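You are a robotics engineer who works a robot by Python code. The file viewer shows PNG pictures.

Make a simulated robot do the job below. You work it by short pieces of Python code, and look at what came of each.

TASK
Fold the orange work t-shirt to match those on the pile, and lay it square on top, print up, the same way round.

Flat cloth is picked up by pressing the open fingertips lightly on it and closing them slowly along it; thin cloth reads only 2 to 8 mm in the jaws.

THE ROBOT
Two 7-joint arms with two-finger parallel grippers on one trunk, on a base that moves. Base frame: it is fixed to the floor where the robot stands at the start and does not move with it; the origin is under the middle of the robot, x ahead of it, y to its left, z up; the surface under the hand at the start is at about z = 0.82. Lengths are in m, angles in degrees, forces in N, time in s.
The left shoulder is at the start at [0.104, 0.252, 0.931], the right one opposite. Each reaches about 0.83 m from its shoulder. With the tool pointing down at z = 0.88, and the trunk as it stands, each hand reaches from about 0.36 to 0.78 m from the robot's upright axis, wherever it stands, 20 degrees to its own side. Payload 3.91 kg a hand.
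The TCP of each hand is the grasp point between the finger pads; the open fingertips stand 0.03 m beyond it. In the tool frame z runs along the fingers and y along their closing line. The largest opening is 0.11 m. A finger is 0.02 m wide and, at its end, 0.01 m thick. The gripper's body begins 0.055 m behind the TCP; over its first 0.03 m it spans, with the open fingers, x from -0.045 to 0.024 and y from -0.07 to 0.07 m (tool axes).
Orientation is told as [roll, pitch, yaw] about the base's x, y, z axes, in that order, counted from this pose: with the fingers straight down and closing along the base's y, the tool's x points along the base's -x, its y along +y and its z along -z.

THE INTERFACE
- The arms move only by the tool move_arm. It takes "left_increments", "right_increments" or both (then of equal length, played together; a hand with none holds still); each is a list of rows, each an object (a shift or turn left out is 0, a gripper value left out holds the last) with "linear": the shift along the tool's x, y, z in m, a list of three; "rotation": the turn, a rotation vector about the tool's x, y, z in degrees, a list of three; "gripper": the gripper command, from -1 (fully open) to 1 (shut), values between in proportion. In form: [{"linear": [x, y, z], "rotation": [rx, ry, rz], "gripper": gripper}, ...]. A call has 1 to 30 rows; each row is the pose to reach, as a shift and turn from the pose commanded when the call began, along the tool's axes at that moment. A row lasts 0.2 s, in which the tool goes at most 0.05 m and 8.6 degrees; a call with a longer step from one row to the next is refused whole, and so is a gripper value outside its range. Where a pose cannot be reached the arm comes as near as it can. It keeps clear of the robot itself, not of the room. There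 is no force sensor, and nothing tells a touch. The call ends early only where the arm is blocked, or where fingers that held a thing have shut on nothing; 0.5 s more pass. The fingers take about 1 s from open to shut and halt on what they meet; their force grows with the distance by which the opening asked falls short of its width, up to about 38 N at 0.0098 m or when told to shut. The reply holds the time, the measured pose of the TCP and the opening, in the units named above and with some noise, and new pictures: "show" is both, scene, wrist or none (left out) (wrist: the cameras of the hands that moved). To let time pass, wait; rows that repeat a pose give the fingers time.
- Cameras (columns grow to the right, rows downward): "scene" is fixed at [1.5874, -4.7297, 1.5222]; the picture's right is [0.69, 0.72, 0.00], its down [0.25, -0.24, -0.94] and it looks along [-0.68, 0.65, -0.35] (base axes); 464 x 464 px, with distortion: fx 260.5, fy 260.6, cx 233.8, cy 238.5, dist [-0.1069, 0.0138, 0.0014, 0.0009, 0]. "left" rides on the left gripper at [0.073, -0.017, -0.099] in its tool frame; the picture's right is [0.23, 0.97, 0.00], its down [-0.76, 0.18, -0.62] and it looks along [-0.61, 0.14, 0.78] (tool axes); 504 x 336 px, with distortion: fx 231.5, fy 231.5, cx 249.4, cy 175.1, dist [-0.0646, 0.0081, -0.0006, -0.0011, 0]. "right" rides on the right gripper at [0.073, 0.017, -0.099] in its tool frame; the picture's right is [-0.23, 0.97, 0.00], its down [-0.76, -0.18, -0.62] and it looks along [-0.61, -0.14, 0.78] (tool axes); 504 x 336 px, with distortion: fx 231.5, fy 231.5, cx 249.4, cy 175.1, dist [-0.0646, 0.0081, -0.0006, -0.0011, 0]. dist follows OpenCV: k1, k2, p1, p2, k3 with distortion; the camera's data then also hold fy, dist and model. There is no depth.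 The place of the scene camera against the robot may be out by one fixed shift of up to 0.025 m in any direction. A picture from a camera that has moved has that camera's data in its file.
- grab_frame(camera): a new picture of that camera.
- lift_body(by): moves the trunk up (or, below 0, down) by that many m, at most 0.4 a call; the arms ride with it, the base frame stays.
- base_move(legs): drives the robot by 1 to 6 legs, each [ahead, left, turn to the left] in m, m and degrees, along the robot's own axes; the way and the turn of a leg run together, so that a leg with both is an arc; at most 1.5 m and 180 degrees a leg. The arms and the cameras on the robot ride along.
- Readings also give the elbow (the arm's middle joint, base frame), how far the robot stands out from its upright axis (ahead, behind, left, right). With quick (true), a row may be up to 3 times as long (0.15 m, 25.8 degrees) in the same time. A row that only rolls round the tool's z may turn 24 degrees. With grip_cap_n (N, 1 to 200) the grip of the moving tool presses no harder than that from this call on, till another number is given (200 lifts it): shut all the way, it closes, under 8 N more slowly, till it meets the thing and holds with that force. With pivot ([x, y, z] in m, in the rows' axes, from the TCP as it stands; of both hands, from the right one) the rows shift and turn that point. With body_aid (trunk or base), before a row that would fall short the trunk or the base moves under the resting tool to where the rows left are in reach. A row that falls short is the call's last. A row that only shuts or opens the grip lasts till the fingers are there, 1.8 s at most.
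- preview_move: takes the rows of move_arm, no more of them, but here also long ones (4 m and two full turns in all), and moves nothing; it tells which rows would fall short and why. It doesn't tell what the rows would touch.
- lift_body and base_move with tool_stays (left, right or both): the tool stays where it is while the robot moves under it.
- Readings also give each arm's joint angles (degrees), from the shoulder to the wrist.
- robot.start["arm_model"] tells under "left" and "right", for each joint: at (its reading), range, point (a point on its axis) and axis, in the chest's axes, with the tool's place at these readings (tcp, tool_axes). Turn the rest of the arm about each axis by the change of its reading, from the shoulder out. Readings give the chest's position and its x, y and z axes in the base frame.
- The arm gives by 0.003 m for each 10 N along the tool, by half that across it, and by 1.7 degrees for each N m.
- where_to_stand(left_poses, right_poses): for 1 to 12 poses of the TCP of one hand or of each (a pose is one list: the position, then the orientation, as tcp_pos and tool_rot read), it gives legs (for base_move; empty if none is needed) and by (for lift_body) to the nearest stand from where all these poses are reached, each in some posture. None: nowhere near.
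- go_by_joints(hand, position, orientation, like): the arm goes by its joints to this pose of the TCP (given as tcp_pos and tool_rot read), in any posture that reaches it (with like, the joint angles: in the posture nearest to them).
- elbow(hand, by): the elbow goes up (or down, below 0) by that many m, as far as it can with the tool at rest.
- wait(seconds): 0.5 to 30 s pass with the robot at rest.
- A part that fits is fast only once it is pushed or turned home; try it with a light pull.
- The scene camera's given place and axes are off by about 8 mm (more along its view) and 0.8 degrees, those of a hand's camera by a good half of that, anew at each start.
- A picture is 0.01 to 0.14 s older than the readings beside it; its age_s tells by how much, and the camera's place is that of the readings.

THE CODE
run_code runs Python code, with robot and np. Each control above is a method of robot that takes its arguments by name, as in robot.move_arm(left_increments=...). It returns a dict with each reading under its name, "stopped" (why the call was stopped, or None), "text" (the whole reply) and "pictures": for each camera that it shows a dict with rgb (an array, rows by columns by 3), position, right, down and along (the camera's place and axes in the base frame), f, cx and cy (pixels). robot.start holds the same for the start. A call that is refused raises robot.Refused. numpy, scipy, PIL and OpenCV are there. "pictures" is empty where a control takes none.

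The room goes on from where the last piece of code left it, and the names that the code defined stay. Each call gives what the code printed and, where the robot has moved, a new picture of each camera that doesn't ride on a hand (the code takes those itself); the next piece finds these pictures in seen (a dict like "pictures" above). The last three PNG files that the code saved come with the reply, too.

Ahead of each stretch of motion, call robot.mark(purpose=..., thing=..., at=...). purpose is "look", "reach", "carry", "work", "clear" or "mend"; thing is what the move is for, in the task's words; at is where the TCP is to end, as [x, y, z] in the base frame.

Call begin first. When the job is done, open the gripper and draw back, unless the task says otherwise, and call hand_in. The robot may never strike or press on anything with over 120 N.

Request:
begin()

```text
The code runs in /workdir/runs/start0.
t: 0.0
left_tcp_pos: [0.4277, 0.2982, 1.097]
left_tool_rot: [0.1, 0.4, 0.2]
left_gripper_width: 0.11
left_joint angles: [24.8, 137.7, 48.6, 93.0, 139.8, -106.8, 38.2]
left_elbow: [0.1888, 0.4589, 1.1781]
right_tcp_pos: [0.4245, -0.0893, 1.0911]
right_tool_rot: [-0.2, 0.2, -0.3]
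right_gripper_width: 0.11
right_joint angles: [167.9, 22.0, -77.1, 87.9, -51.6, 115.3, -100.8]
right_elbow: [0.3499, -0.3499, 1.134]
trunk travel left (down, up): [-0.191, 0.324]
robot x, y, heading: [-0.0029, -0.0008, -0.1]
stands out: [0.48, 0.32, 0.54, 0.42]
chest position: [0.0884, -0.0001, 0.9435]
chest axes: [[0.7715, 0.0, -0.6363], [0.0, 1.0, 0.0], [0.6363, 0.0, 0.7715]]
at 0 s; pictures: scene
```

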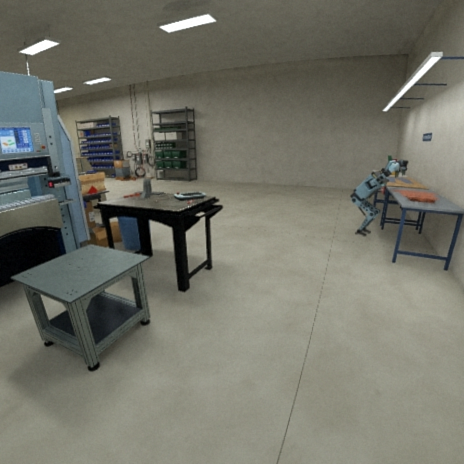

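```python
from PIL import Image
import json
print(robot.start.keys())
print(robot.start['text'])
print(robot.start['arm_model'])
pics={}
for c in ['scene','left','right']:
    r=robot.grab_frame(camera=c)
    print(r.keys())
    p=r['pictures'][c]
    pics[c]=p
    print({k:v for k,v in p.items() if k!='rgb'})
Image.fromarray(pics['scene']['rgb'][130:280,330:464]).resize((1072,1200),Image.BICUBIC).save('s.png')
for c in ['left','right']:
    Image.fromarray(pics[c]['rgb']).resize((1008,672),Image.BICUBIC).save(c+'.png')
```

```text
dict_keys(['stopped', 'text', 't', 'left_tcp_pos', 'left_tool_rot', 'left_gripper_width', 'left_joint angles', 'left_elbow', 'right_tcp_pos', 'right_tool_rot', 'right_gripper_width', 'right_joint angles', 'right_elbow', 'trunk travel left (down, up)', 'robot x, y, heading', 'stands out', 'chest position', 'chest axes', 'pictures', 'arm_model'])
t: 0.0
left_tcp_pos: [0.4277, 0.2982, 1.097]
left_tool_rot: [0.1, 0.4, 0.2]
left_gripper_width: 0.11
left_joint angles: [24.8, 137.7, 48.6, 93.0, 139.8, -106.8, 38.2]
left_elbow: [0.1888, 0.4589, 1.1781]
right_tcp_pos: [0.4245, -0.0893, 1.0911]
right_tool_rot: [-0.2, 0.2, -0.3]
right_gripper_width: 0.11
right_joint angles: [167.9, 22.0, -77.1, 87.9, -51.6, 115.3, -100.8]
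right_elbow: [0.3499, -0.3499, 1.134]
trunk travel left (down, up): [-0.191, 0.324]
robot x, y, heading: [-0.0029, -0.0008, -0.1]
stands out: [0.48, 0.32, 0.54, 0.42]
chest position: [0.0884, -0.0001, 0.9435]
chest axes: [[0.7715, 0.0, -0.6363], [0.0, 1.0, 0.0], [0.6363, 0.0, 0.7715]]
{'left': {'at': [24.8, 137.68, 48.6, 92.99, 139.76, -106.77, 38.16], 'range': [[-66.0, 170.0], [-23.0, 147.0], [-147.0, 147.0], [2.0, 144.0], [-164.0, 164.0], [-115.0, 115.0], [-172.0, 172.0]], 'point': [[0.02, 0.182, 0.0], [0.02, 0.252, 0.0], [-0.011, 0.3192, 0.067], [-0.0715, 0.4594, 0.2454], [-0.0405, 0.4209, 0.3355], [0.0439, 0.2978, 0.4817], [0.0787, 0.2979, 0.4391]], 'axis': [[0.0, -1.0, 0.0], [0.9078, 0.0, 0.4194], [0.3101, -0.6733, -0.6712], [0.8677, 0.489, -0.0897], [-0.4042, 0.5889, -0.6999], [-0.4754, -0.7889, -0.3893], [-0.6315, -0.002, 0.7754]], 'slides': [False, False, False, False, False, False, False], 'tcp': [0.1639, 0.2982, 0.3344], 'tool_axes': [[-0.7754, -0.0042, -0.6315], [-0.0046, 1.0, -0.0011], [0.6315, 0.002, -0.7754]]}, 'right': {'at': [167.89, 22.01, -77.07, 87.87, -51.61, 115.26, -100.77], 'range': [[-66.0, 170.0], [-23.0, 147.0], [-147.0, 147.0], [2.0, 144.0], [-164.0, 164.0], [-115.0, 115.0], [-172.0, 172.0]], 'point': [[0.02, -0.182, 0.0], [0.02, -0.252, 0.0], [0.0394, -0.2894, 0.0905], [0.0805, -0.3496, 0.3138], [0.0732, -0.2745, 0.3835], [0.0451, -0.0888, 0.475], [0.0799, -0.089, 0.4324]], 'axis': [[0.0, -1.0, 0.0], [0.9777, 0.0, -0.2099], [0.1946, -0.3748, 0.9064], [-0.9705, -0.2074, 0.1225], [-0.1347, 0.889, 0.4376], [-0.7593, 0.1911, -0.6221], [0.6333, -0.003, -0.7739]], 'slides': [False, False, False, False, False, False, False], 'tcp': [0.1654, -0.0894, 0.3279], 'tool_axes': [[-0.7739, 0.0044, -0.6333], [0.0053, 1.0, 0.0004], [0.6333, -0.003, -0.7739]]}}
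dict_keys(['stopped', 'text', 'taken', 'pictures'])
{'position': array([ 1.5874, -4.7297,  1.5222]), 'right': array([0.6898, 0.724 , 0.    ]), 'down': array([ 0.2525, -0.2406, -0.9372]), 'along': array([-0.6785,  0.6465, -0.3487]), 'f': 260.5, 'cx': 233.8, 'cy': 238.5, 'fy': 260.6, 'dist': array([-0.1069,  0.0138,  0.0014,  0.0009,  0.    ]), 'model': 'radial', 'age_s': 0.118}
dict_keys(['stopped', 'text', 'taken', 'pictures'])
{'position': array([0.3553, 0.2791, 1.1955]), 'right': array([-0.2307,  0.973 ,  0.0044]), 'down': array([0.7655, 0.1787, 0.6181]), 'along': array([ 0.6007,  0.146 , -0.7861]), 'f': 231.5, 'cx': 249.4, 'cy': 175.1, 'fy': 231.5, 'dist': array([-0.0646,  0.0081, -0.0006, -0.0011,  0.    ]), 'model': 'radial', 'age_s': 0.104}
dict_keys(['stopped', 'text', 'taken', 'pictures'])
{'position': array([ 0.3515, -0.0722,  1.19  ]), 'right': array([ 0.2323,  0.9726, -0.0035]), 'down': array([ 0.7638, -0.1801,  0.6198]), 'along': array([ 0.6023, -0.1466, -0.7847]), 'f': 231.5, 'cx': 249.4, 'cy': 175.1, 'fy': 231.5, 'dist': array([-0.0646,  0.0081, -0.0006, -0.0011,  0.    ]), 'model': 'radial', 'age_s': 0.115}
at 0 s; pictures: s.png, left.png, right.png
```

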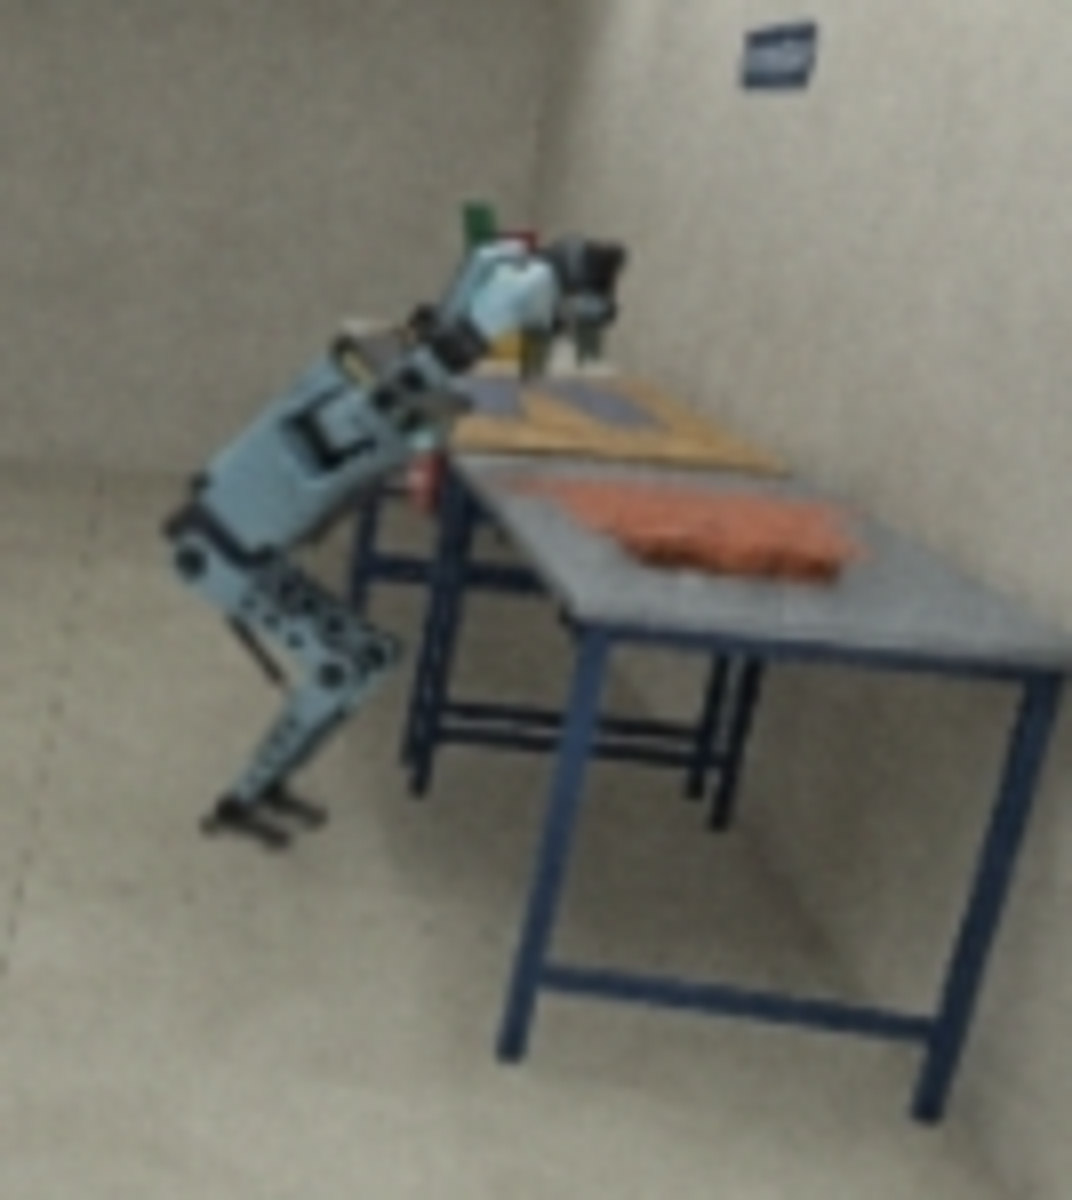

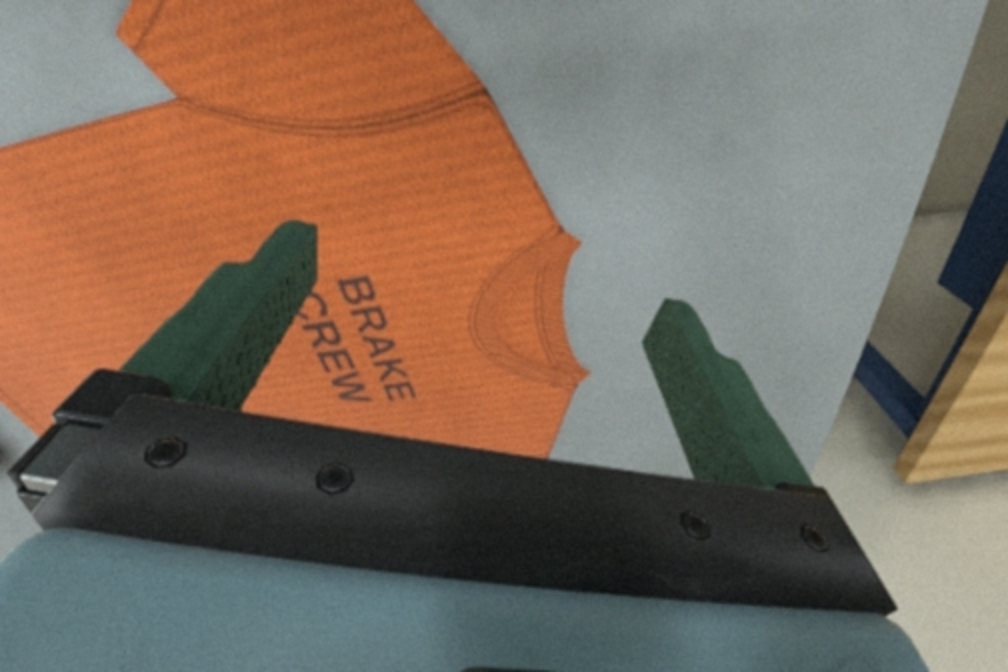

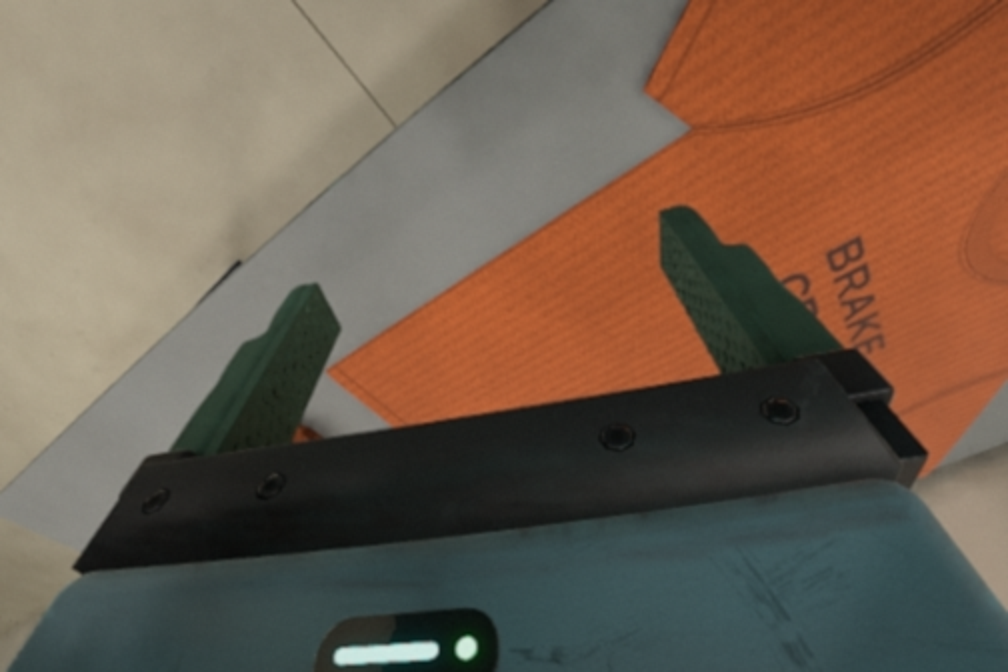

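```python
import cv2
from scipy.spatial.transform import Rotation as Rot
def proj(p,P):
    P=np.asarray(P,float); d=P-p['position']
    z=d@p['along']; x=(d@p['right'])/z; y=(d@p['down'])/z
    k1,k2,p1,p2,k3=p['dist']; r2=x*x+y*y
    k=1+k1*r2+k2*r2**2+k3*r2**3
    xd=x*k+2*p1*x*y+p2*(r2+2*x*x); yd=y*k+p1*(r2+2*y*y)+2*p2*x*y
    u=p['f']*xd+p['cx']; v=p['fy']*yd+p['cy']
    bad=(z<=0.01)|(r2>4)
    return np.where(bad,-1e4,u),np.where(bad,-1e4,v)
def ray(p,u,v):
    K=np.array([[p['f'],0,p['cx']],[0,p['fy'],p['cy']],[0,0,1]])
    xy=cv2.undistortPointsIter(np.array([[[u,v]]],float),K,np.array(p['dist'],float),None,None,(cv2.TERM_CRITERIA_COUNT,50,0))[0,0]
    d=xy[0]*p['right']+xy[1]*p['down']+p['along']
    return d/np.linalg.norm(d)
def hit(p,u,v,z=0.82):
    d=ray(p,u,v); t=(z-p['position'][2])/d[2]
    return p['position']+t*d
def tri(obs):
    A=np.zeros((3,3));b=np.zeros(3)
    for p,u,v in obs:
        d=ray(p,u,v);M=np.eye(3)-np.outer(d,d);A+=M;b+=M@p['position']
    X=np.linalg.solve(A,b)
    return X,[np.linalg.norm(np.cross(X-p['position'],ray(p,u,v))) for p,u,v in obs]
def ortho(p,z=0.82,xr=(0.1,1.3),yr=(-1.0,0.8),res=0.0015,grid=0.1):
    xs=np.arange(xr[1],xr[0],-res); ys=np.arange(yr[1],yr[0],-res)
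    X,Y=np.meshgrid(xs,ys,indexing='ij')
    u,v=proj(p,np.stack([X,Y,np.full_like(X,z)],-1))
    im=cv2.remap(p['rgb'],u.astype(np.float32),v.astype(np.float32),cv2.INTER_CUBIC)
    if grid: im=drawgrid(im,xr,yr,res,grid)
    return im
def drawgrid(im,xr,yr,res,grid):
    o=im.copy()
    for x in np.arange(np.ceil(xr[0]/grid)*grid,xr[1],grid):
        r=int(round((xr[1]-x)/res)); cv2.line(o,(0,r),(im.shape[1],r),(255,255,255),1)
    for y in np.arange(np.ceil(yr[0]/grid)*grid,yr[1],grid):
        c=int(round((yr[1]-y)/res)); cv2.line(o,(c,0),(c,im.shape[0]),(255,255,255),1)
    im=cv2.addWeighted(im,0.7,o,0.3,0)
    for x in np.arange(np.ceil(xr[0]/grid)*grid,xr[1],grid):
        r=int(round((xr[1]-x)/res)); cv2.putText(im,'%.2f'%x,(2,r-2),0,0.4,(255,255,0),1)
    for y in np.arange(np.ceil(yr[0]/grid)*grid,yr[1],grid):
        c=int(round((yr[1]-y)/res)); cv2.putText(im,'%.2f'%y,(c+2,12),0,0.4,(255,255,0),1)
    return im
def save(im,n): Image.fromarray(im).save(n)
save(ortho(pics['left']),'ol.png'); save(ortho(pics['right']),'or.png')
# average scene
fr=[robot.grab_frame(camera='scene')['pictures']['scene']['rgb'].astype(float) for i in range(16)]
sc=dict(pics['scene']); sc['rgb']=np.mean(fr,0).astype(np.uint8)
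save(ortho(sc,xr=(0,1.8),yr=(-2.2,1.2),res=0.003,grid=0.2),'os.png')
```

```text
at 0 s; pictures: ol.png, or.png, os.png
```

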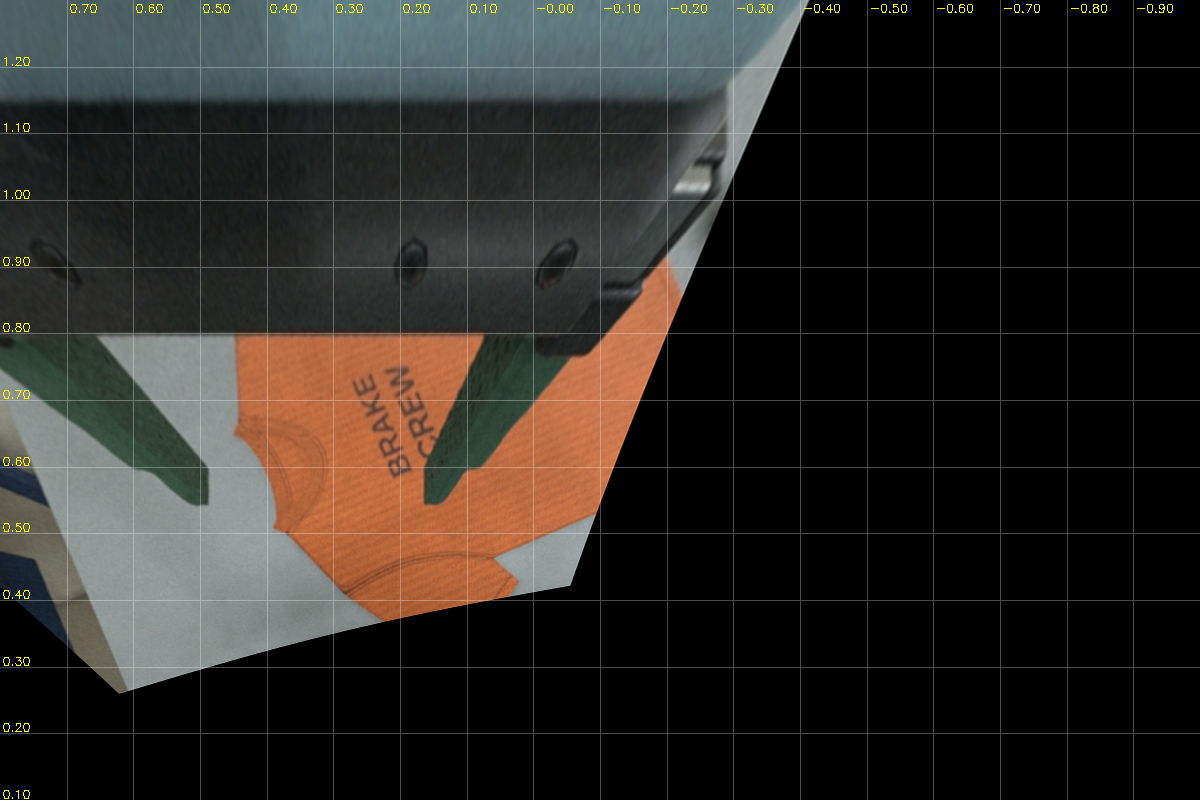

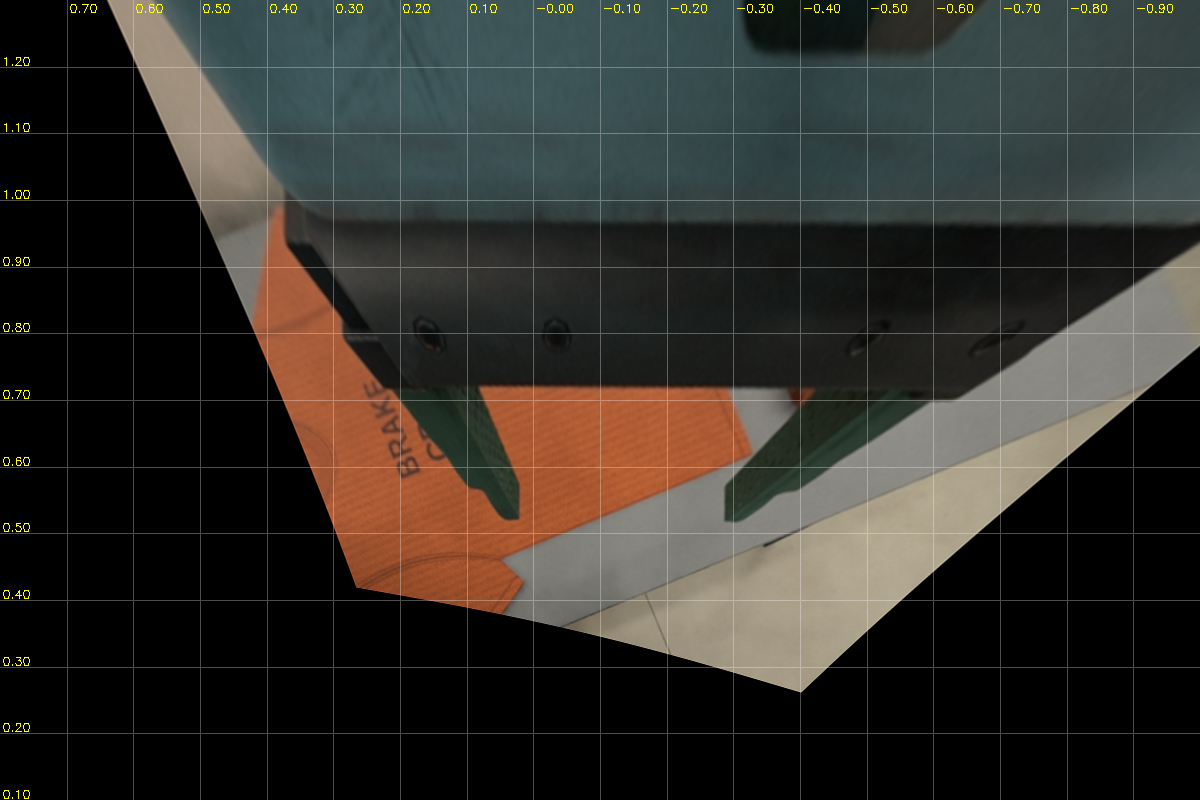

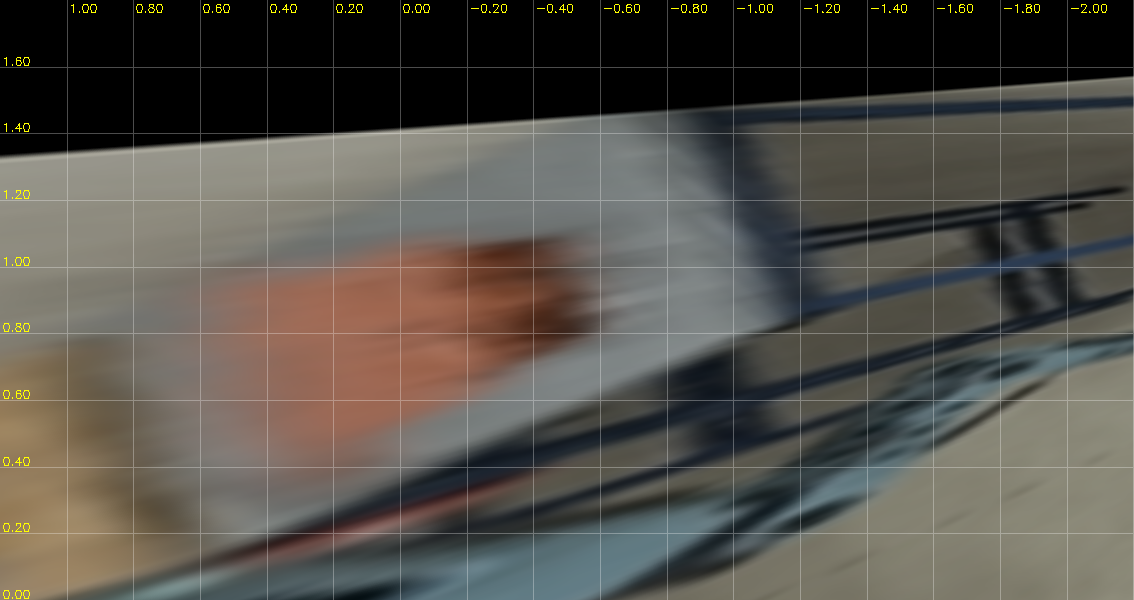

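```python
from scipy.spatial.transform import Slerp
R0=np.diag([-1.,1,-1])
def RM(rpy): return Rot.from_euler('xyz',rpy,degrees=True).as_matrix()@R0
def RPY(R): return Rot.from_matrix(R@R0).as_euler('xyz',degrees=True)
last=robot.start
cmd={}
def sync(r,hands=('left','right')):
    for h in hands: cmd[h]=(np.array(r[h+'_tcp_pos'],float),RM(r[h+'_tool_rot']))
sync(last)
def rows_from(h,poses,start=None):
    p0,Rr=start or cmd[h]; out=[]
    for q in poses:
        p,R=q[0],q[1]
        row={'linear':(Rr.T@(np.array(p)-p0)).tolist(),'rotation':Rot.from_matrix(Rr.T@R).as_rotvec(degrees=True).tolist()}
        if len(q)>2 and q[2] is not None: row['gripper']=float(q[2])
        out.append(row)
    return out
def seg(a,b,n,ease=True,g=None):
    s=Slerp([0,1],Rot.from_matrix([a[1],b[1]])); out=[]
    for i in range(1,n+1):
        t=i/n
        if ease: t=0.5*t+0.5*(0.5-0.5*np.cos(np.pi*t))
        out.append((np.array(a[0])*(1-t)+np.array(b[0])*t,s(t).as_matrix(),g))
    return out
def nsteps(a,b,v=0.036,w=6.3):
    return int(max(1,np.ceil(np.linalg.norm(np.array(a[0])-np.array(b[0]))/v),np.ceil(np.degrees(Rot.from_matrix(a[1].T@b[1]).magnitude())/w)))
def brief(r):
    print('t',r.get('t'),'stopped',r['stopped'])
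    for h in ('left','right'):
        print(' ',h,r[h+'_tcp_pos'],r[h+'_tool_rot'],'w',r[h+'_gripper_width'],'J',r[h+'_joint angles'],'elb',r[h+'_elbow'])
    print('  base',r['robot x, y, heading'],'chest',r['chest position'],r['trunk travel left (down, up)'])
def play(L=None,Rr=None,show='none',verbose=True,**kw):
    global last
    n=len(L or Rr)
    for i in range(0,n,30):
        a={}
        if L: a['left_increments']=rows_from('left',L[i:i+30])
        if Rr: a['right_increments']=rows_from('right',Rr[i:i+30])
        r=robot.move_arm(**a,**({} if show=='none' else {'show':show}),**kw); last=r
        for h,P in (('left',L),('right',Rr)):
            if P:
                q=P[i:i+30][-1]; cmd[h]=(np.array(q[0],float),q[1])
        if r['stopped']:
            print('STOPPED',r['text']); sync(r,[h for h,P in (('left',L),('right',Rr)) if P]); break
    if verbose: brief(r)
    return r
def preview(L=None,Rr=None):
    a={}
    if L: a['left_increments']=rows_from('left',L)
    if Rr: a['right_increments']=rows_from('right',Rr)
    r=robot.preview_move(**a); print(r['text']); return r
def grab(c,n=6):
    ps=[robot.grab_frame(camera=c)['pictures'][c] for i in range(n)]
    p=dict(ps[-1]); p['rgb']=np.mean([q['rgb'].astype(float) for q in ps],0).round().astype(np.uint8)
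    for k in ('position','right','down','along'): p[k]=np.mean([q[k] for q in ps],0)
    return p
def big(p,n,s=2): Image.fromarray(p['rgb']).resize((p['rgb'].shape[1]*s,p['rgb'].shape[0]*s),Image.BICUBIC).rotate(180).save(n)
pics0={c:grab(c,10) for c in ('left','right')}
a=hit(pics0['right'],552/2,0);b=hit(pics0['right'],0,490/2)
print(a,b,np.degrees(np.arctan2(b[0]-a[0],a[1]-b[1])))
tl=(np.array([0.42,0.22,1.30]),RM([0,0,22])); tr=(np.array([0.60,-0.40,1.22]),RM([0,0,22]))
preview([tl],[tr])
for pose in ([0.95,0.35,0.85,0,0,22],[0.85,0.35,0.85,0,-30,22]):
    print(robot.where_to_stand(left_poses=[pose])['text'])
```

```text
[ 0.36042459 -0.03975986  0.82      ] [ 0.72434446 -0.92806299  0.82      ] 22.27792227279082
left hand would fall short: row 1 (row 1: joint 2, 6 at its end (1 is at the shoulder); short by 0.14 m and 14.0 degrees; the last pose is in reach with the trunk moved by 0.2 m; with body_aid the robot looks for a place from which the rows are in reach)
right hand would fall short: row 1 (row 1: joint 1, 6 at its end (1 is at the shoulder); short by 0.362 m and 22.0 degrees; the last pose is in reach with the trunk moved by 0.15 m; with body_aid the robot looks for a place from which the rows are in reach)
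legs: None
by: None
legs: [[0.075, 0.0, 0.0], [0.0, 0.0, -30.0]]
by: 0.0
at 0 s; pictures: scene
```

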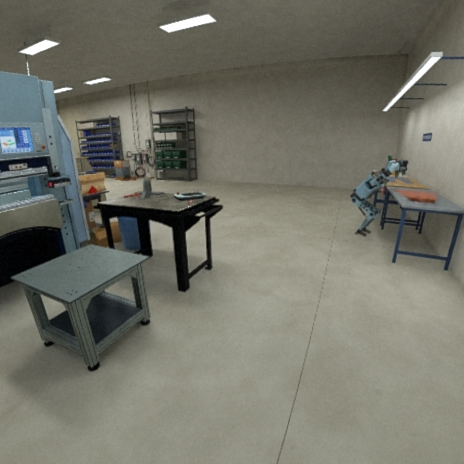

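```python
robot.mark(purpose='reach',thing='orange work t-shirt',at=[0.43,0.30,1.29])
r=robot.lift_body(by=0.2); last=r; print(r['text']); sync(r)
pics1={c:grab(c,8) for c in ('left','right')}
save(ortho(pics1['left']),'ol.png'); save(ortho(pics1['right']),'or.png')
sc=grab('scene',12)
Image.fromarray(sc['rgb'][130:280,330:464]).resize((804,900),Image.BICUBIC).save('s.png')
```

```text
t: 3.0
left_tcp_pos: [0.4282, 0.2984, 1.2958]
left_tool_rot: [0.0, 0.4, 0.3]
left_gripper_width: 0.11
left_joint angles: [11.2, 144.2, 42.3, 84.9, 141.6, -104.0, 30.7]
left_elbow: [0.167, 0.4299, 1.391]
right_tcp_pos: [0.4254, -0.0897, 1.2903]
right_tool_rot: [-0.1, 0.3, -0.3]
right_gripper_width: 0.11
right_joint angles: [157.0, 19.9, -82.1, 79.6, -54.0, 115.1, -109.1]
right_elbow: [0.313, -0.3372, 1.3351]
trunk travel left (down, up): [-0.391, 0.124]
robot x, y, heading: [-0.0028, -0.0008, -0.1]
stands out: [0.48, 0.29, 0.51, 0.41]
chest position: [0.0484, 0.0002, 1.136]
chest axes: [[0.8857, 0.0, -0.4642], [0.0, 1.0, -0.0001], [0.4642, 0.0001, 0.8857]]
at 3 s; pictures: scene, ol.png, or.png, s.png
```

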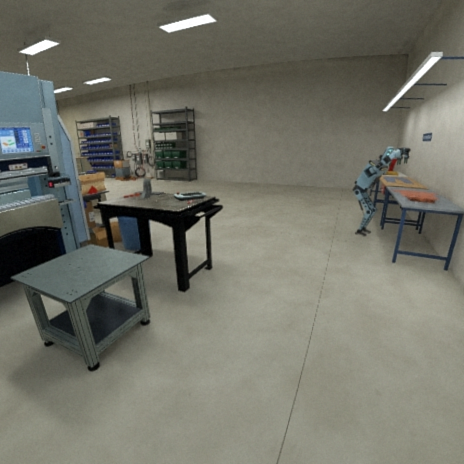

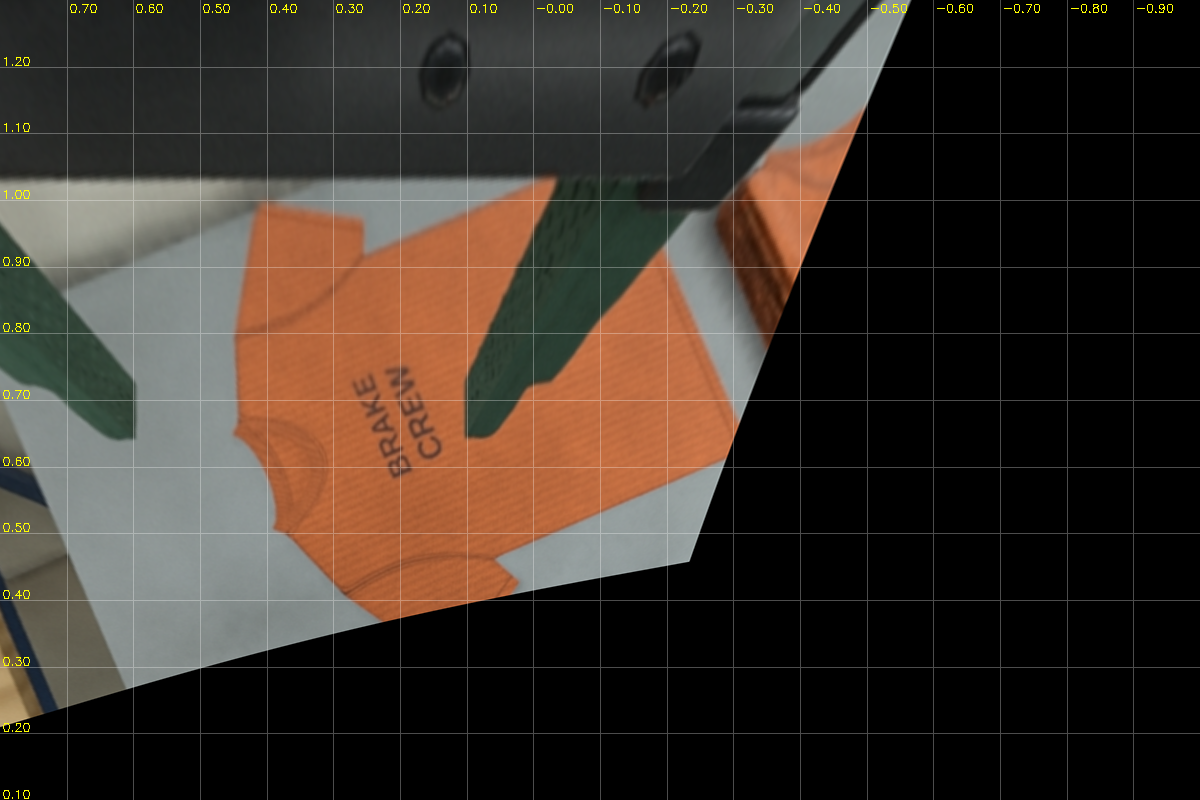

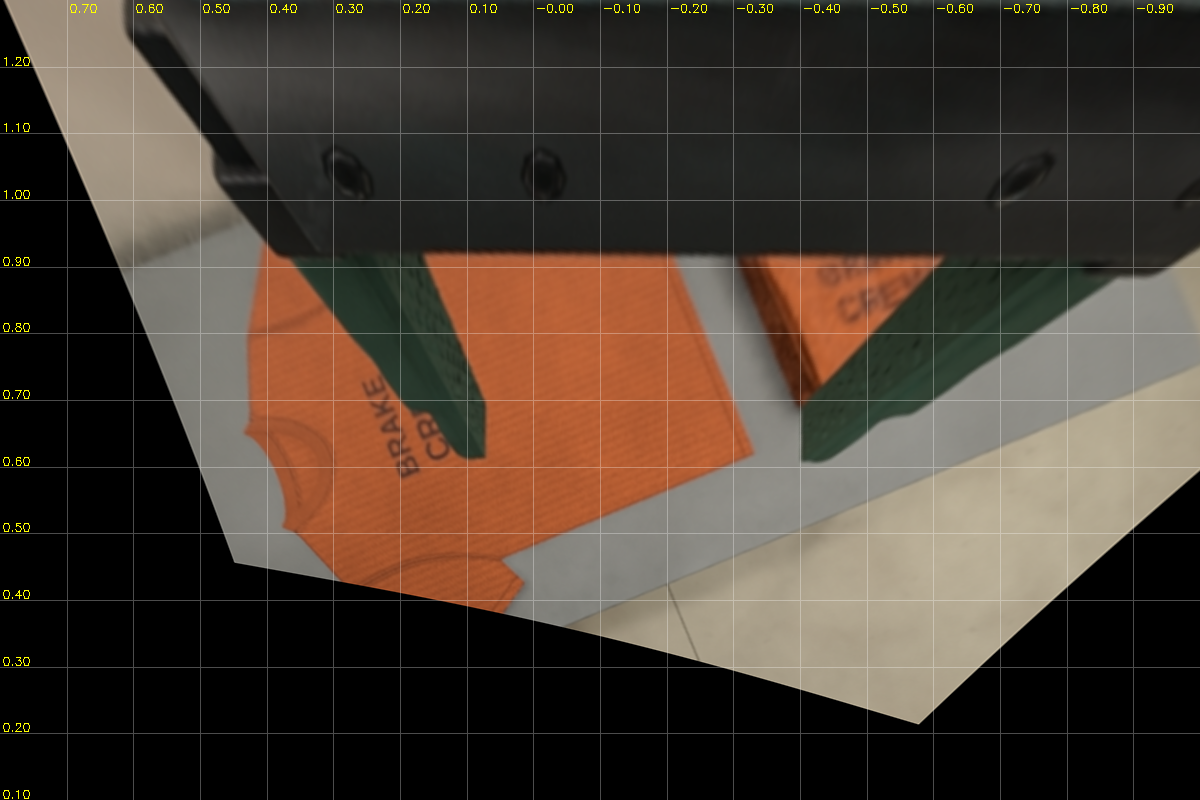

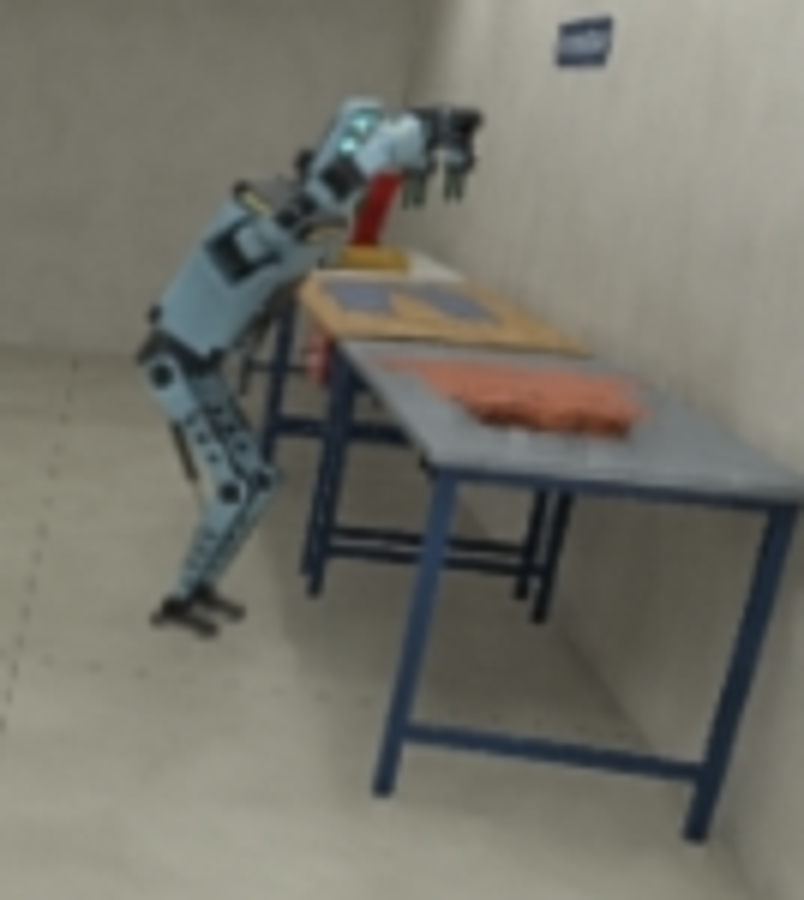

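```python
A=22.28; ca,sa=np.cos(np.radians(A)),np.sin(np.radians(A))
TW=np.array([[ca,-sa,0],[sa,ca,0],[0,0,1]])  # table->world
def W(p): return TW@np.array(p,float)
def T(p): return TW.T@np.array(p,float)
def tcam(p):
    q=dict(p)
    for k in ('position','right','down','along'): q[k]=TW.T@p[k]
    return q
def ot(p,z=0.82,xr=(0.25,1.15),yr=(-1.0,0.4),res=0.00125,grid=0.1): return ortho(tcam(p),z,xr,yr,res,grid)
save(ot(pics1['left']),'ol.png'); save(ot(pics1['right']),'or.png')
AM=robot.start['arm_model']
def fk(h,q,full=False):
    m=AM[h]; R=np.eye(3); t=np.zeros(3); pts=[];axs=[]
    for i in range(7):
        ax=np.array(m['axis'][i]); ax=ax/np.linalg.norm(ax); pt=np.array(m['point'][i])
        pts.append(R@pt+t); axs.append(R@ax)
        Ri=Rot.from_rotvec(ax*np.radians(q[i]-m['at'][i])).as_matrix()
        t=R@(pt-Ri@pt)+t; R=R@Ri
    p=R@np.array(m['tcp'])+t; Rt=R@np.array(m['tool_axes']).T
    return (p,Rt,np.array(pts),np.array(axs)) if full else (p,Rt)
def chest(r): return np.array(r['chest position']),np.array(r['chest axes']).T
for h in ('left','right'):
    c,Rc=chest(last); p,R=fk(h,last[h+'_joint angles']); print(c+Rc@p,RPY(Rc@R))
    print(np.round(fk(h,np.zeros(7),True)[2],3), fk(h,np.zeros(7))[0])
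```

```text
[0.42813842 0.29854636 1.29603037] [0.02273575 0.36438126 0.26299819]
[[ 0.02   0.182  0.   ]
 [ 0.02   0.252  0.   ]
 [ 0.02   0.252 -0.1  ]
 [ 0.05   0.252 -0.333]
 [ 0.02   0.252 -0.431]
 [ 0.02   0.252 -0.64 ]
 [ 0.02   0.252 -0.695]] [ 0.01978723  0.25189111 -0.82991   ]
[ 0.42556784 -0.08975239  1.29029441] [-0.0091268   0.32808421 -0.22952432]
[[ 0.02  -0.182  0.   ]
 [ 0.02  -0.252  0.   ]
 [ 0.02  -0.252 -0.1  ]
 [ 0.05  -0.252 -0.333]
 [ 0.02  -0.252 -0.431]
 [ 0.02  -0.252 -0.64 ]
 [ 0.02  -0.252 -0.695]] [ 0.01990751 -0.25203677 -0.82999147]
at 3 s; pictures: ol.png, or.png
```

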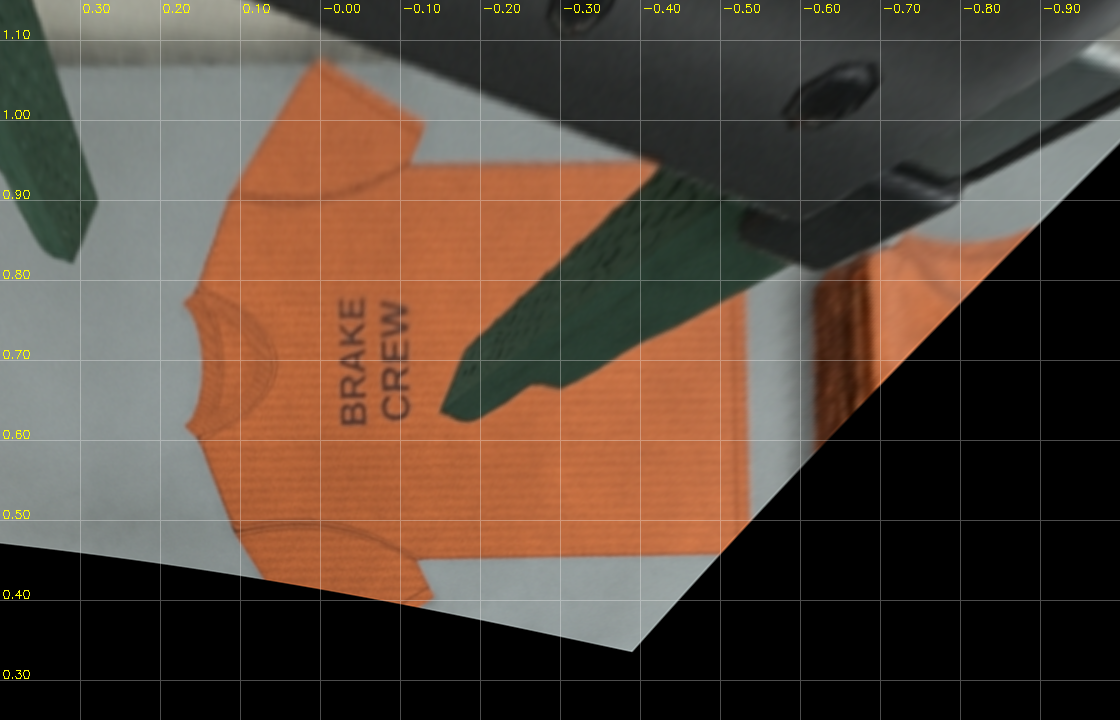

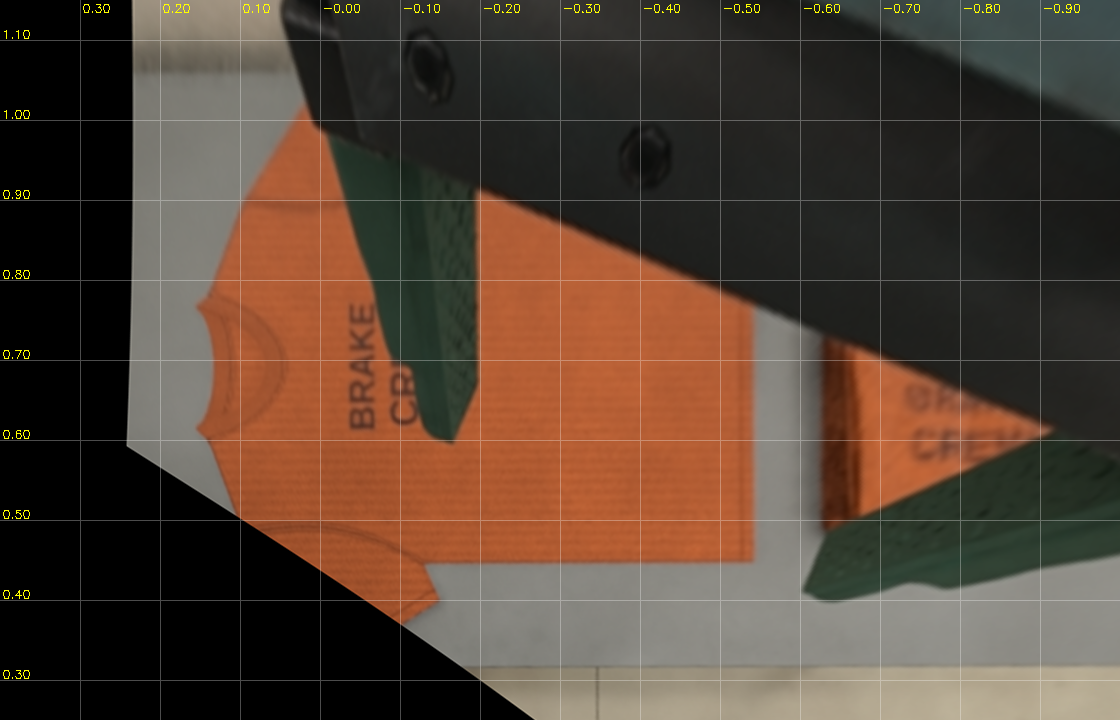

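```python
def hity(p,u,v,y):
    d=ray(p,u,v); return p['position']+d*(y-p['position'][1])/d[1]
for n,(a,b),y in [('rtip',(412,205),-0.09),('ltip',(455,198),0.3),('knee',(282,480),-0.1),('toe',(215,630),-0.1),('heel',(153,620),-0.1),('belly',(255,325),-0.1),('chest',(335,255),-0.1),('hip',(160,375),-0.15),('chest2',(295,290),-0.1)]:
    print(n,hity(sc,330+a/6-0.5,130+b/6-0.5,y).round(3))
for d in (0.83,0.88,0.92,0.96):
    print(d,robot.where_to_stand(left_poses=[list(W([d,0.12,0.85]))+[0,0,A-90]],right_poses=[list(W([d,-0.52,0.85]))+[0,0,A+90]])['text'])
from scipy.optimize import least_squares
def ik(h,p,R,q0,c,Rc,wq=0.002):
    pc=Rc.T@(np.array(p)-c); Rcc=Rc.T@R; rg=np.array(AM[h]['range'])
    mid=rg.mean(1); half=(rg[:,1]-rg[:,0])/2
    def f(q):
        a,B=fk(h,q); return np.r_[(a-pc)*10,Rot.from_matrix(B@Rcc.T).as_rotvec()*2,wq*(q-q0)/57,0.004*((q-mid)/half)**3]
    s=least_squares(f,np.clip(q0,rg[:,0]+.1,rg[:,1]-.1),bounds=(rg[:,0],rg[:,1]),x_scale=57,max_nfev=60)
    a,B=fk(h,s.x); return s.x,np.linalg.norm(a-pc),np.degrees(Rot.from_matrix(B@Rcc.T).magnitude())
def TR(yaw,tilt=0,side=0):
    # table-frame orientation; tilt>0: fingers point away from the robot; side>0: fingers point to the left
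    return Rot.from_euler('x',side,degrees=True).as_matrix()@Rot.from_euler('y',-tilt,degrees=True).as_matrix()@RM([0,0,yaw])
c0,Rc0=chest(last)
for h,u,yaw in (('left',0.12,-90),('right',-0.52,90)):
    q=np.array(last[h+'_joint angles']); c=c0+np.array([0.10,-0.2,0])
    for d,z,t,yw in [(0.55,1.2,0,yaw/2),(0.567,0.95,0,yaw),(0.567,0.85,0,yaw),(0.70,1.15,10,yaw),(0.45,0.86,35,yaw),(0.70,0.85,0,yaw),(0.47,1.12,0,yaw),(0.70,0.86,-30,yaw)]:
        q,e,er=ik(h,[d,u,z],TR(yw,t),q,c,Rc0); print(h,d,z,t,q.round(0),round(e,3),round(er,1))
```

```text
rtip [ 0.444 -0.09   1.276]
ltip [0.458 0.3   1.284]
knee [ 0.234 -0.1    0.496]
toe [ 0.121 -0.1    0.017]
heel [-0.066 -0.1    0.   ]
belly [ 0.091 -0.1    0.915]
chest [ 0.274 -0.1    1.129]
hip [-0.139 -0.15   0.745]
chest2 [ 0.184 -0.1    1.024]
0.83 legs: [[0.3, -0.075, 0.0], [0.0, 0.0, 15.0]]
by: 0.0
0.88 legs: [[0.3, -0.075, 0.0], [0.0, 0.0, 15.0]]
by: 0.0
0.92 legs: None
by: None
0.96 legs: None
by: None
left 0.55 1.2 0 [ -1. 132.  51.  97. 128. -98.  -7.] 0.0 0.0
left 0.567 0.95 0 [-22. 127.  40. 112. 107. -68. -44.] 0.0 0.0
left 0.567 0.85 0 [-37. 128.  41. 110.  96. -58. -40.] 0.0 0.0
left 0.7 1.15 10 [-24. 140.  63.  74. 113. -89. -61.] 0.0 0.0
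left 0.45 0.86 35 [-14. 122.  -1. 144.  17. -43.  21.] 0.029 4.8
left 0.7 0.85 0 [-52. 142.  55.  75. 107. -65. -60.] 0.0 0.0
left 0.47 1.12 0 [  3. 117.  49. 122. 122. -94. -40.] 0.0 0.0
left 0.7 0.86 -30 [-66. 147.  79.  54. 105. -99. -69.] 0.025 6.6
right 0.55 1.2 0 [ 149.   55.  -86.   99.  -66.  115. -172.] 0.008 3.0
right 0.567 0.95 0 [ 161.   44. -147.  132. -105.   59. -172.] 0.051 26.1
right 0.567 0.85 0 [ 145.   45. -147.  125. -116.   54. -172.] 0.04 21.3
right 0.7 1.15 10 [ 170.   40. -138.  113. -103.   60. -172.] 0.073 41.9
right 0.45 0.86 35 [ 137.   71. -147.  144. -157.   63. -172.] 0.041 4.0
right 0.7 0.85 0 [ 141.   36. -147.  104. -118.   41. -172.] 0.045 30.6
right 0.47 1.12 0 [ 124.   60.  -59.  133.  -64.  115. -172.] 0.064 19.9
right 0.7 0.86 -30 [ 142.   32. -147.  105.  -99.   47. -172.] 0.081 52.9
at 3 s; pictures: scene
```

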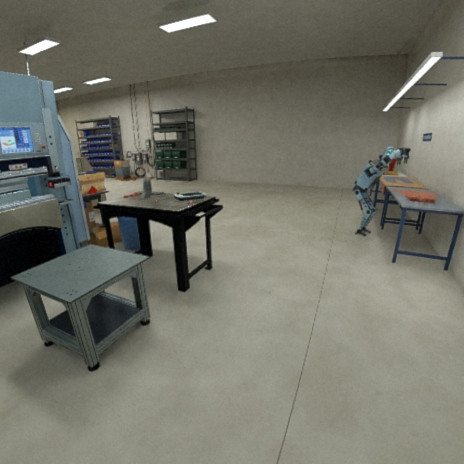

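```python
import time
def rodr(ax,a):
    K=np.array([[0,-ax[2],ax[1]],[ax[2],0,-ax[0]],[-ax[1],ax[0],0]]); return np.eye(3)+np.sin(a)*K+(1-np.cos(a))*K@K
MM={h:dict(ax=[np.array(a)/np.linalg.norm(a) for a in AM[h]['axis']],pt=[np.array(a) for a in AM[h]['point']],at=np.array(AM[h]['at']),tcp=np.array(AM[h]['tcp']),Rt=Rot.from_matrix(np.array(AM[h]['tool_axes']).T).as_matrix(),rg=np.array(AM[h]['range'])) for h in ('left','right')}
def fk(h,q,full=False):
    m=MM[h]; R=np.eye(3); t=np.zeros(3); pts=[];axs=[]
    for i in range(7):
        ax=m['ax'][i]; pt=m['pt'][i]; pts.append(R@pt+t); axs.append(R@ax)
        Ri=rodr(ax,np.radians(q[i]-m['at'][i])); t=R@(pt-Ri@pt)+t; R=R@Ri
    p=R@m['tcp']+t; Rt=R@m['Rt']
    return (p,Rt,np.array(pts),np.array(axs)) if full else (p,Rt)
def ik(h,p,R,q0,c,Rc,it=60,gain=0.15):
    pc=Rc.T@(np.array(p)-c); Rcc=Rc.T@R; rg=MM[h]['rg']; mid=rg.mean(1); half=(rg[:,1]-rg[:,0])/2
    q=np.array(q0,float)
    for k in range(it):
        a,B,pts,axs=fk(h,q,True)
        e=np.r_[pc-a,0.25*cv2.Rodrigues(Rcc@B.T)[0].ravel()]
        J=np.vstack([np.cross(axs,a-pts).T,0.25*axs.T])
        Jp=J.T@np.linalg.inv(J@J.T+1e-4*np.eye(6))
        dq=Jp@e+(np.eye(7)-Jp@J)@(-(gain if k<it-8 else 0)*((q-mid)/half)**5)
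        dq=np.degrees(dq); s=max(1,np.abs(dq).max()/15); q=np.clip(q+dq/s,rg[:,0],rg[:,1])
    a,B=fk(h,q); return q,np.linalg.norm(a-pc),np.degrees(np.linalg.norm(cv2.Rodrigues(Rcc@B.T)[0]))
def margin(h,q): rg=MM[h]['rg']; return np.minimum(q-rg[:,0],rg[:,1]-q).min()
rng=np.random.default_rng(0)
def sols(h,p,R,c,Rc,n=30):
    out=[];rg=MM[h]['rg']
    for i in range(n):
        q,e,er=ik(h,p,R,rng.uniform(rg[:,0],rg[:,1]),c,Rc,80)
        if e<0.002 and er<1 and not any(np.abs(q-o).max()<25 for o in out): out.append(q)
    return sorted(out,key=lambda q:-margin(h,q))
c=c0+np.array([0.10,-0.2,0])
for h,u in (('left',0.12),('right',-0.52)):
  for yaw in (-90,90):
    print(h,yaw)
    for q in sols(h,[0.567,u,0.85],TR(yaw),c,Rc0):
        s=''; qq=q
        for d,z,t in [(0.70,1.15,10),(0.55,1.0,20),(0.45,0.86,30),(0.70,0.85,0),(0.47,1.12,0),(0.70,0.86,-30)]:
            qq,e,er=ik(h,[d,u,z],TR(yaw,t),qq,c,Rc0); s+=' (%.3f m%d)'%(e,margin(h,qq))
        print('  ',q.round(0),'elb',(c+Rc0@fk(h,q,True)[2][3]).round(2),s)
```

```text
left -90
   [ 99.  61. -81. 110.  79. -85. -41.] elb [0.34 0.33 1.07]  (0.000 m13) (0.000 m14) (0.046 m0) (0.000 m29) (0.000 m4) (0.000 m4)
   [  91.   60.  -71.  110. -104.   90.  138.] elb [0.34 0.33 1.05]  (0.000 m15) (0.000 m14) (0.046 m0) (0.000 m31) (0.000 m5) (0.000 m6)
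   [-37. 129.  40. 110.  96. -58. -40.] elb [0.38 0.3  1.2 ]  (0.000 m7) (0.000 m14) (0.048 m0) (0.000 m4) (0.000 m21) (0.110 m0)
   [-34. 131.  35. 110. -81.  54. 139.] elb [0.38 0.29 1.22]  (0.000 m4) (0.000 m14) (0.047 m0) (0.000 m2) (0.000 m17) (0.113 m0)
   [ 147.  -23.  146.  110. -108.  -43. -155.] elb [ 0.45 -0.06  1.26]  (0.038 m0) (0.042 m0) (0.033 m0) (0.000 m16) (0.000 m3) (0.000 m4)
left 90
   [  96.   61.  -78.  110. -102.   87.  -42.] elb [0.34 0.33 1.06]  (0.000 m14) (0.000 m14) (0.046 m0) (0.000 m32) (0.000 m4) (0.000 m6)
   [ 87.  60. -66. 110.  75. -92. 137.] elb [0.34 0.33 1.04]  (0.000 m13) (0.000 m14) (0.045 m0) (0.000 m28) (0.000 m5) (0.000 m4)
   [-35. 130.  38. 110.  97. -56. 140.] elb [0.38 0.3  1.21]  (0.000 m6) (0.000 m14) (0.046 m0) (0.000 m4) (0.000 m21) (0.110 m0)
   [-35. 130.  37. 110. -83.  56. -40.] elb [0.38 0.3  1.21]  (0.000 m5) (0.000 m14) (0.047 m0) (0.000 m3) (0.000 m21) (0.113 m0)
right -90
   [ 103.   62.  -88.  110. -100.   83.  -41.] elb [ 0.35 -0.73  1.08]  (0.000 m14) (0.000 m14) (0.045 m0) (0.000 m32) (0.000 m4) (0.000 m6)
   [ 99.  61. -82. 110.  79. -85. 139.] elb [ 0.34 -0.73  1.07]  (0.000 m13) (0.000 m14) (0.045 m0) (0.000 m28) (0.000 m5) (0.000 m4)
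   [-35. 130.  37. 110.  98. -55. 140.] elb [ 0.38 -0.7   1.21]  (0.000 m6) (0.000 m14) (0.046 m0) (0.000 m4) (0.000 m21) (0.110 m0)
   [-35. 130.  37. 110. -82.  55. -40.] elb [ 0.38 -0.69  1.21]  (0.000 m5) (0.000 m14) (0.047 m0) (0.000 m3) (0.000 m21) (0.113 m0)
   [ 147.  -23.  146.  110.   72.   43. -155.] elb [ 0.45 -0.34  1.26]  (0.021 m0) (0.042 m0) (0.044 m0) (0.005 m0) (0.108 m0) (0.000 m6)
right 90
   [ 96.  61. -78. 110.  78. -87. -42.] elb [ 0.34 -0.73  1.06]  (0.000 m13) (0.000 m14) (0.045 m0) (0.000 m29) (0.000 m4) (0.000 m4)
   [  91.   60.  -72.  110. -104.   89.  138.] elb [ 0.34 -0.73  1.05]  (0.000 m15) (0.000 m14) (0.045 m0) (0.000 m31) (0.000 m5) (0.000 m6)
   [-32. 133.  32. 110. 100. -52. -41.] elb [ 0.38 -0.69  1.23]  (0.000 m7) (0.000 m14) (0.047 m0) (0.000 m4) (0.000 m21) (0.110 m0)
   [-31. 133.  31. 110. -79.  51. 139.] elb [ 0.38 -0.68  1.23]  (0.000 m4) (0.000 m14) (0.046 m0) (0.000 m3) (0.000 m17) (0.113 m0)
at 3 s; pictures: none, as the robot has not moved
```

```python
def arc_leg(r,xy,hd):
    x,y,h0=r['robot x, y, heading']; th=np.radians(hd-h0); h=np.radians(h0)
    dl=np.array([[np.cos(h),np.sin(h)],[-np.sin(h),np.cos(h)]])@(np.array(xy[:2])-[x,y])
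    V=np.eye(2) if abs(th)<1e-6 else np.array([[np.sin(th),-(1-np.cos(th))],[1-np.cos(th),np.sin(th)]])/th
    v=np.linalg.solve(V,dl); return [float(v[0]),float(v[1]),float(hd-h0)]
leg=arc_leg(last,W([0.10,-0.20,0]),A); print(leg)
robot.mark(purpose='reach',thing='orange work t-shirt',at=W([0.53,0.10,1.29]).tolist())
r=robot.base_move(legs=[leg]); last=r; sync(r); brief(r); print(T(list(r['robot x, y, heading'][:2])+[0]))
pics2={c:grab(c,8) for c in ('left','right')}
save(ot(pics2['left']),'ol.png'); save(ot(pics2['right']),'or.png')
```

```text
[0.1407059126672303, -0.17767235593632794, 22.380000000000003]
t 5.7 stopped None
  left [0.4539, 0.2915, 1.2969] [0.0, 0.3, 22.3] w 0.11 J [11.2, 144.2, 42.3, 84.9, 141.6, -104.0, 30.7] elb [0.1629, 0.3161, 1.3911]
  right [0.5968, -0.0687, 1.2908] [-0.1, 0.2, 21.8] w 0.11 J [157.1, 19.8, -82.1, 79.7, -54.0, 115.1, -109.0] elb [0.5859, -0.3399, 1.3349]
  base [0.1692, -0.1433, 22.2] chest [0.2139, -0.1272, 1.1362] [-0.391, 0.124]
[ 0.1022381  -0.19675086  0.        ]
at 6 s; pictures: scene, ol.png, or.png
```

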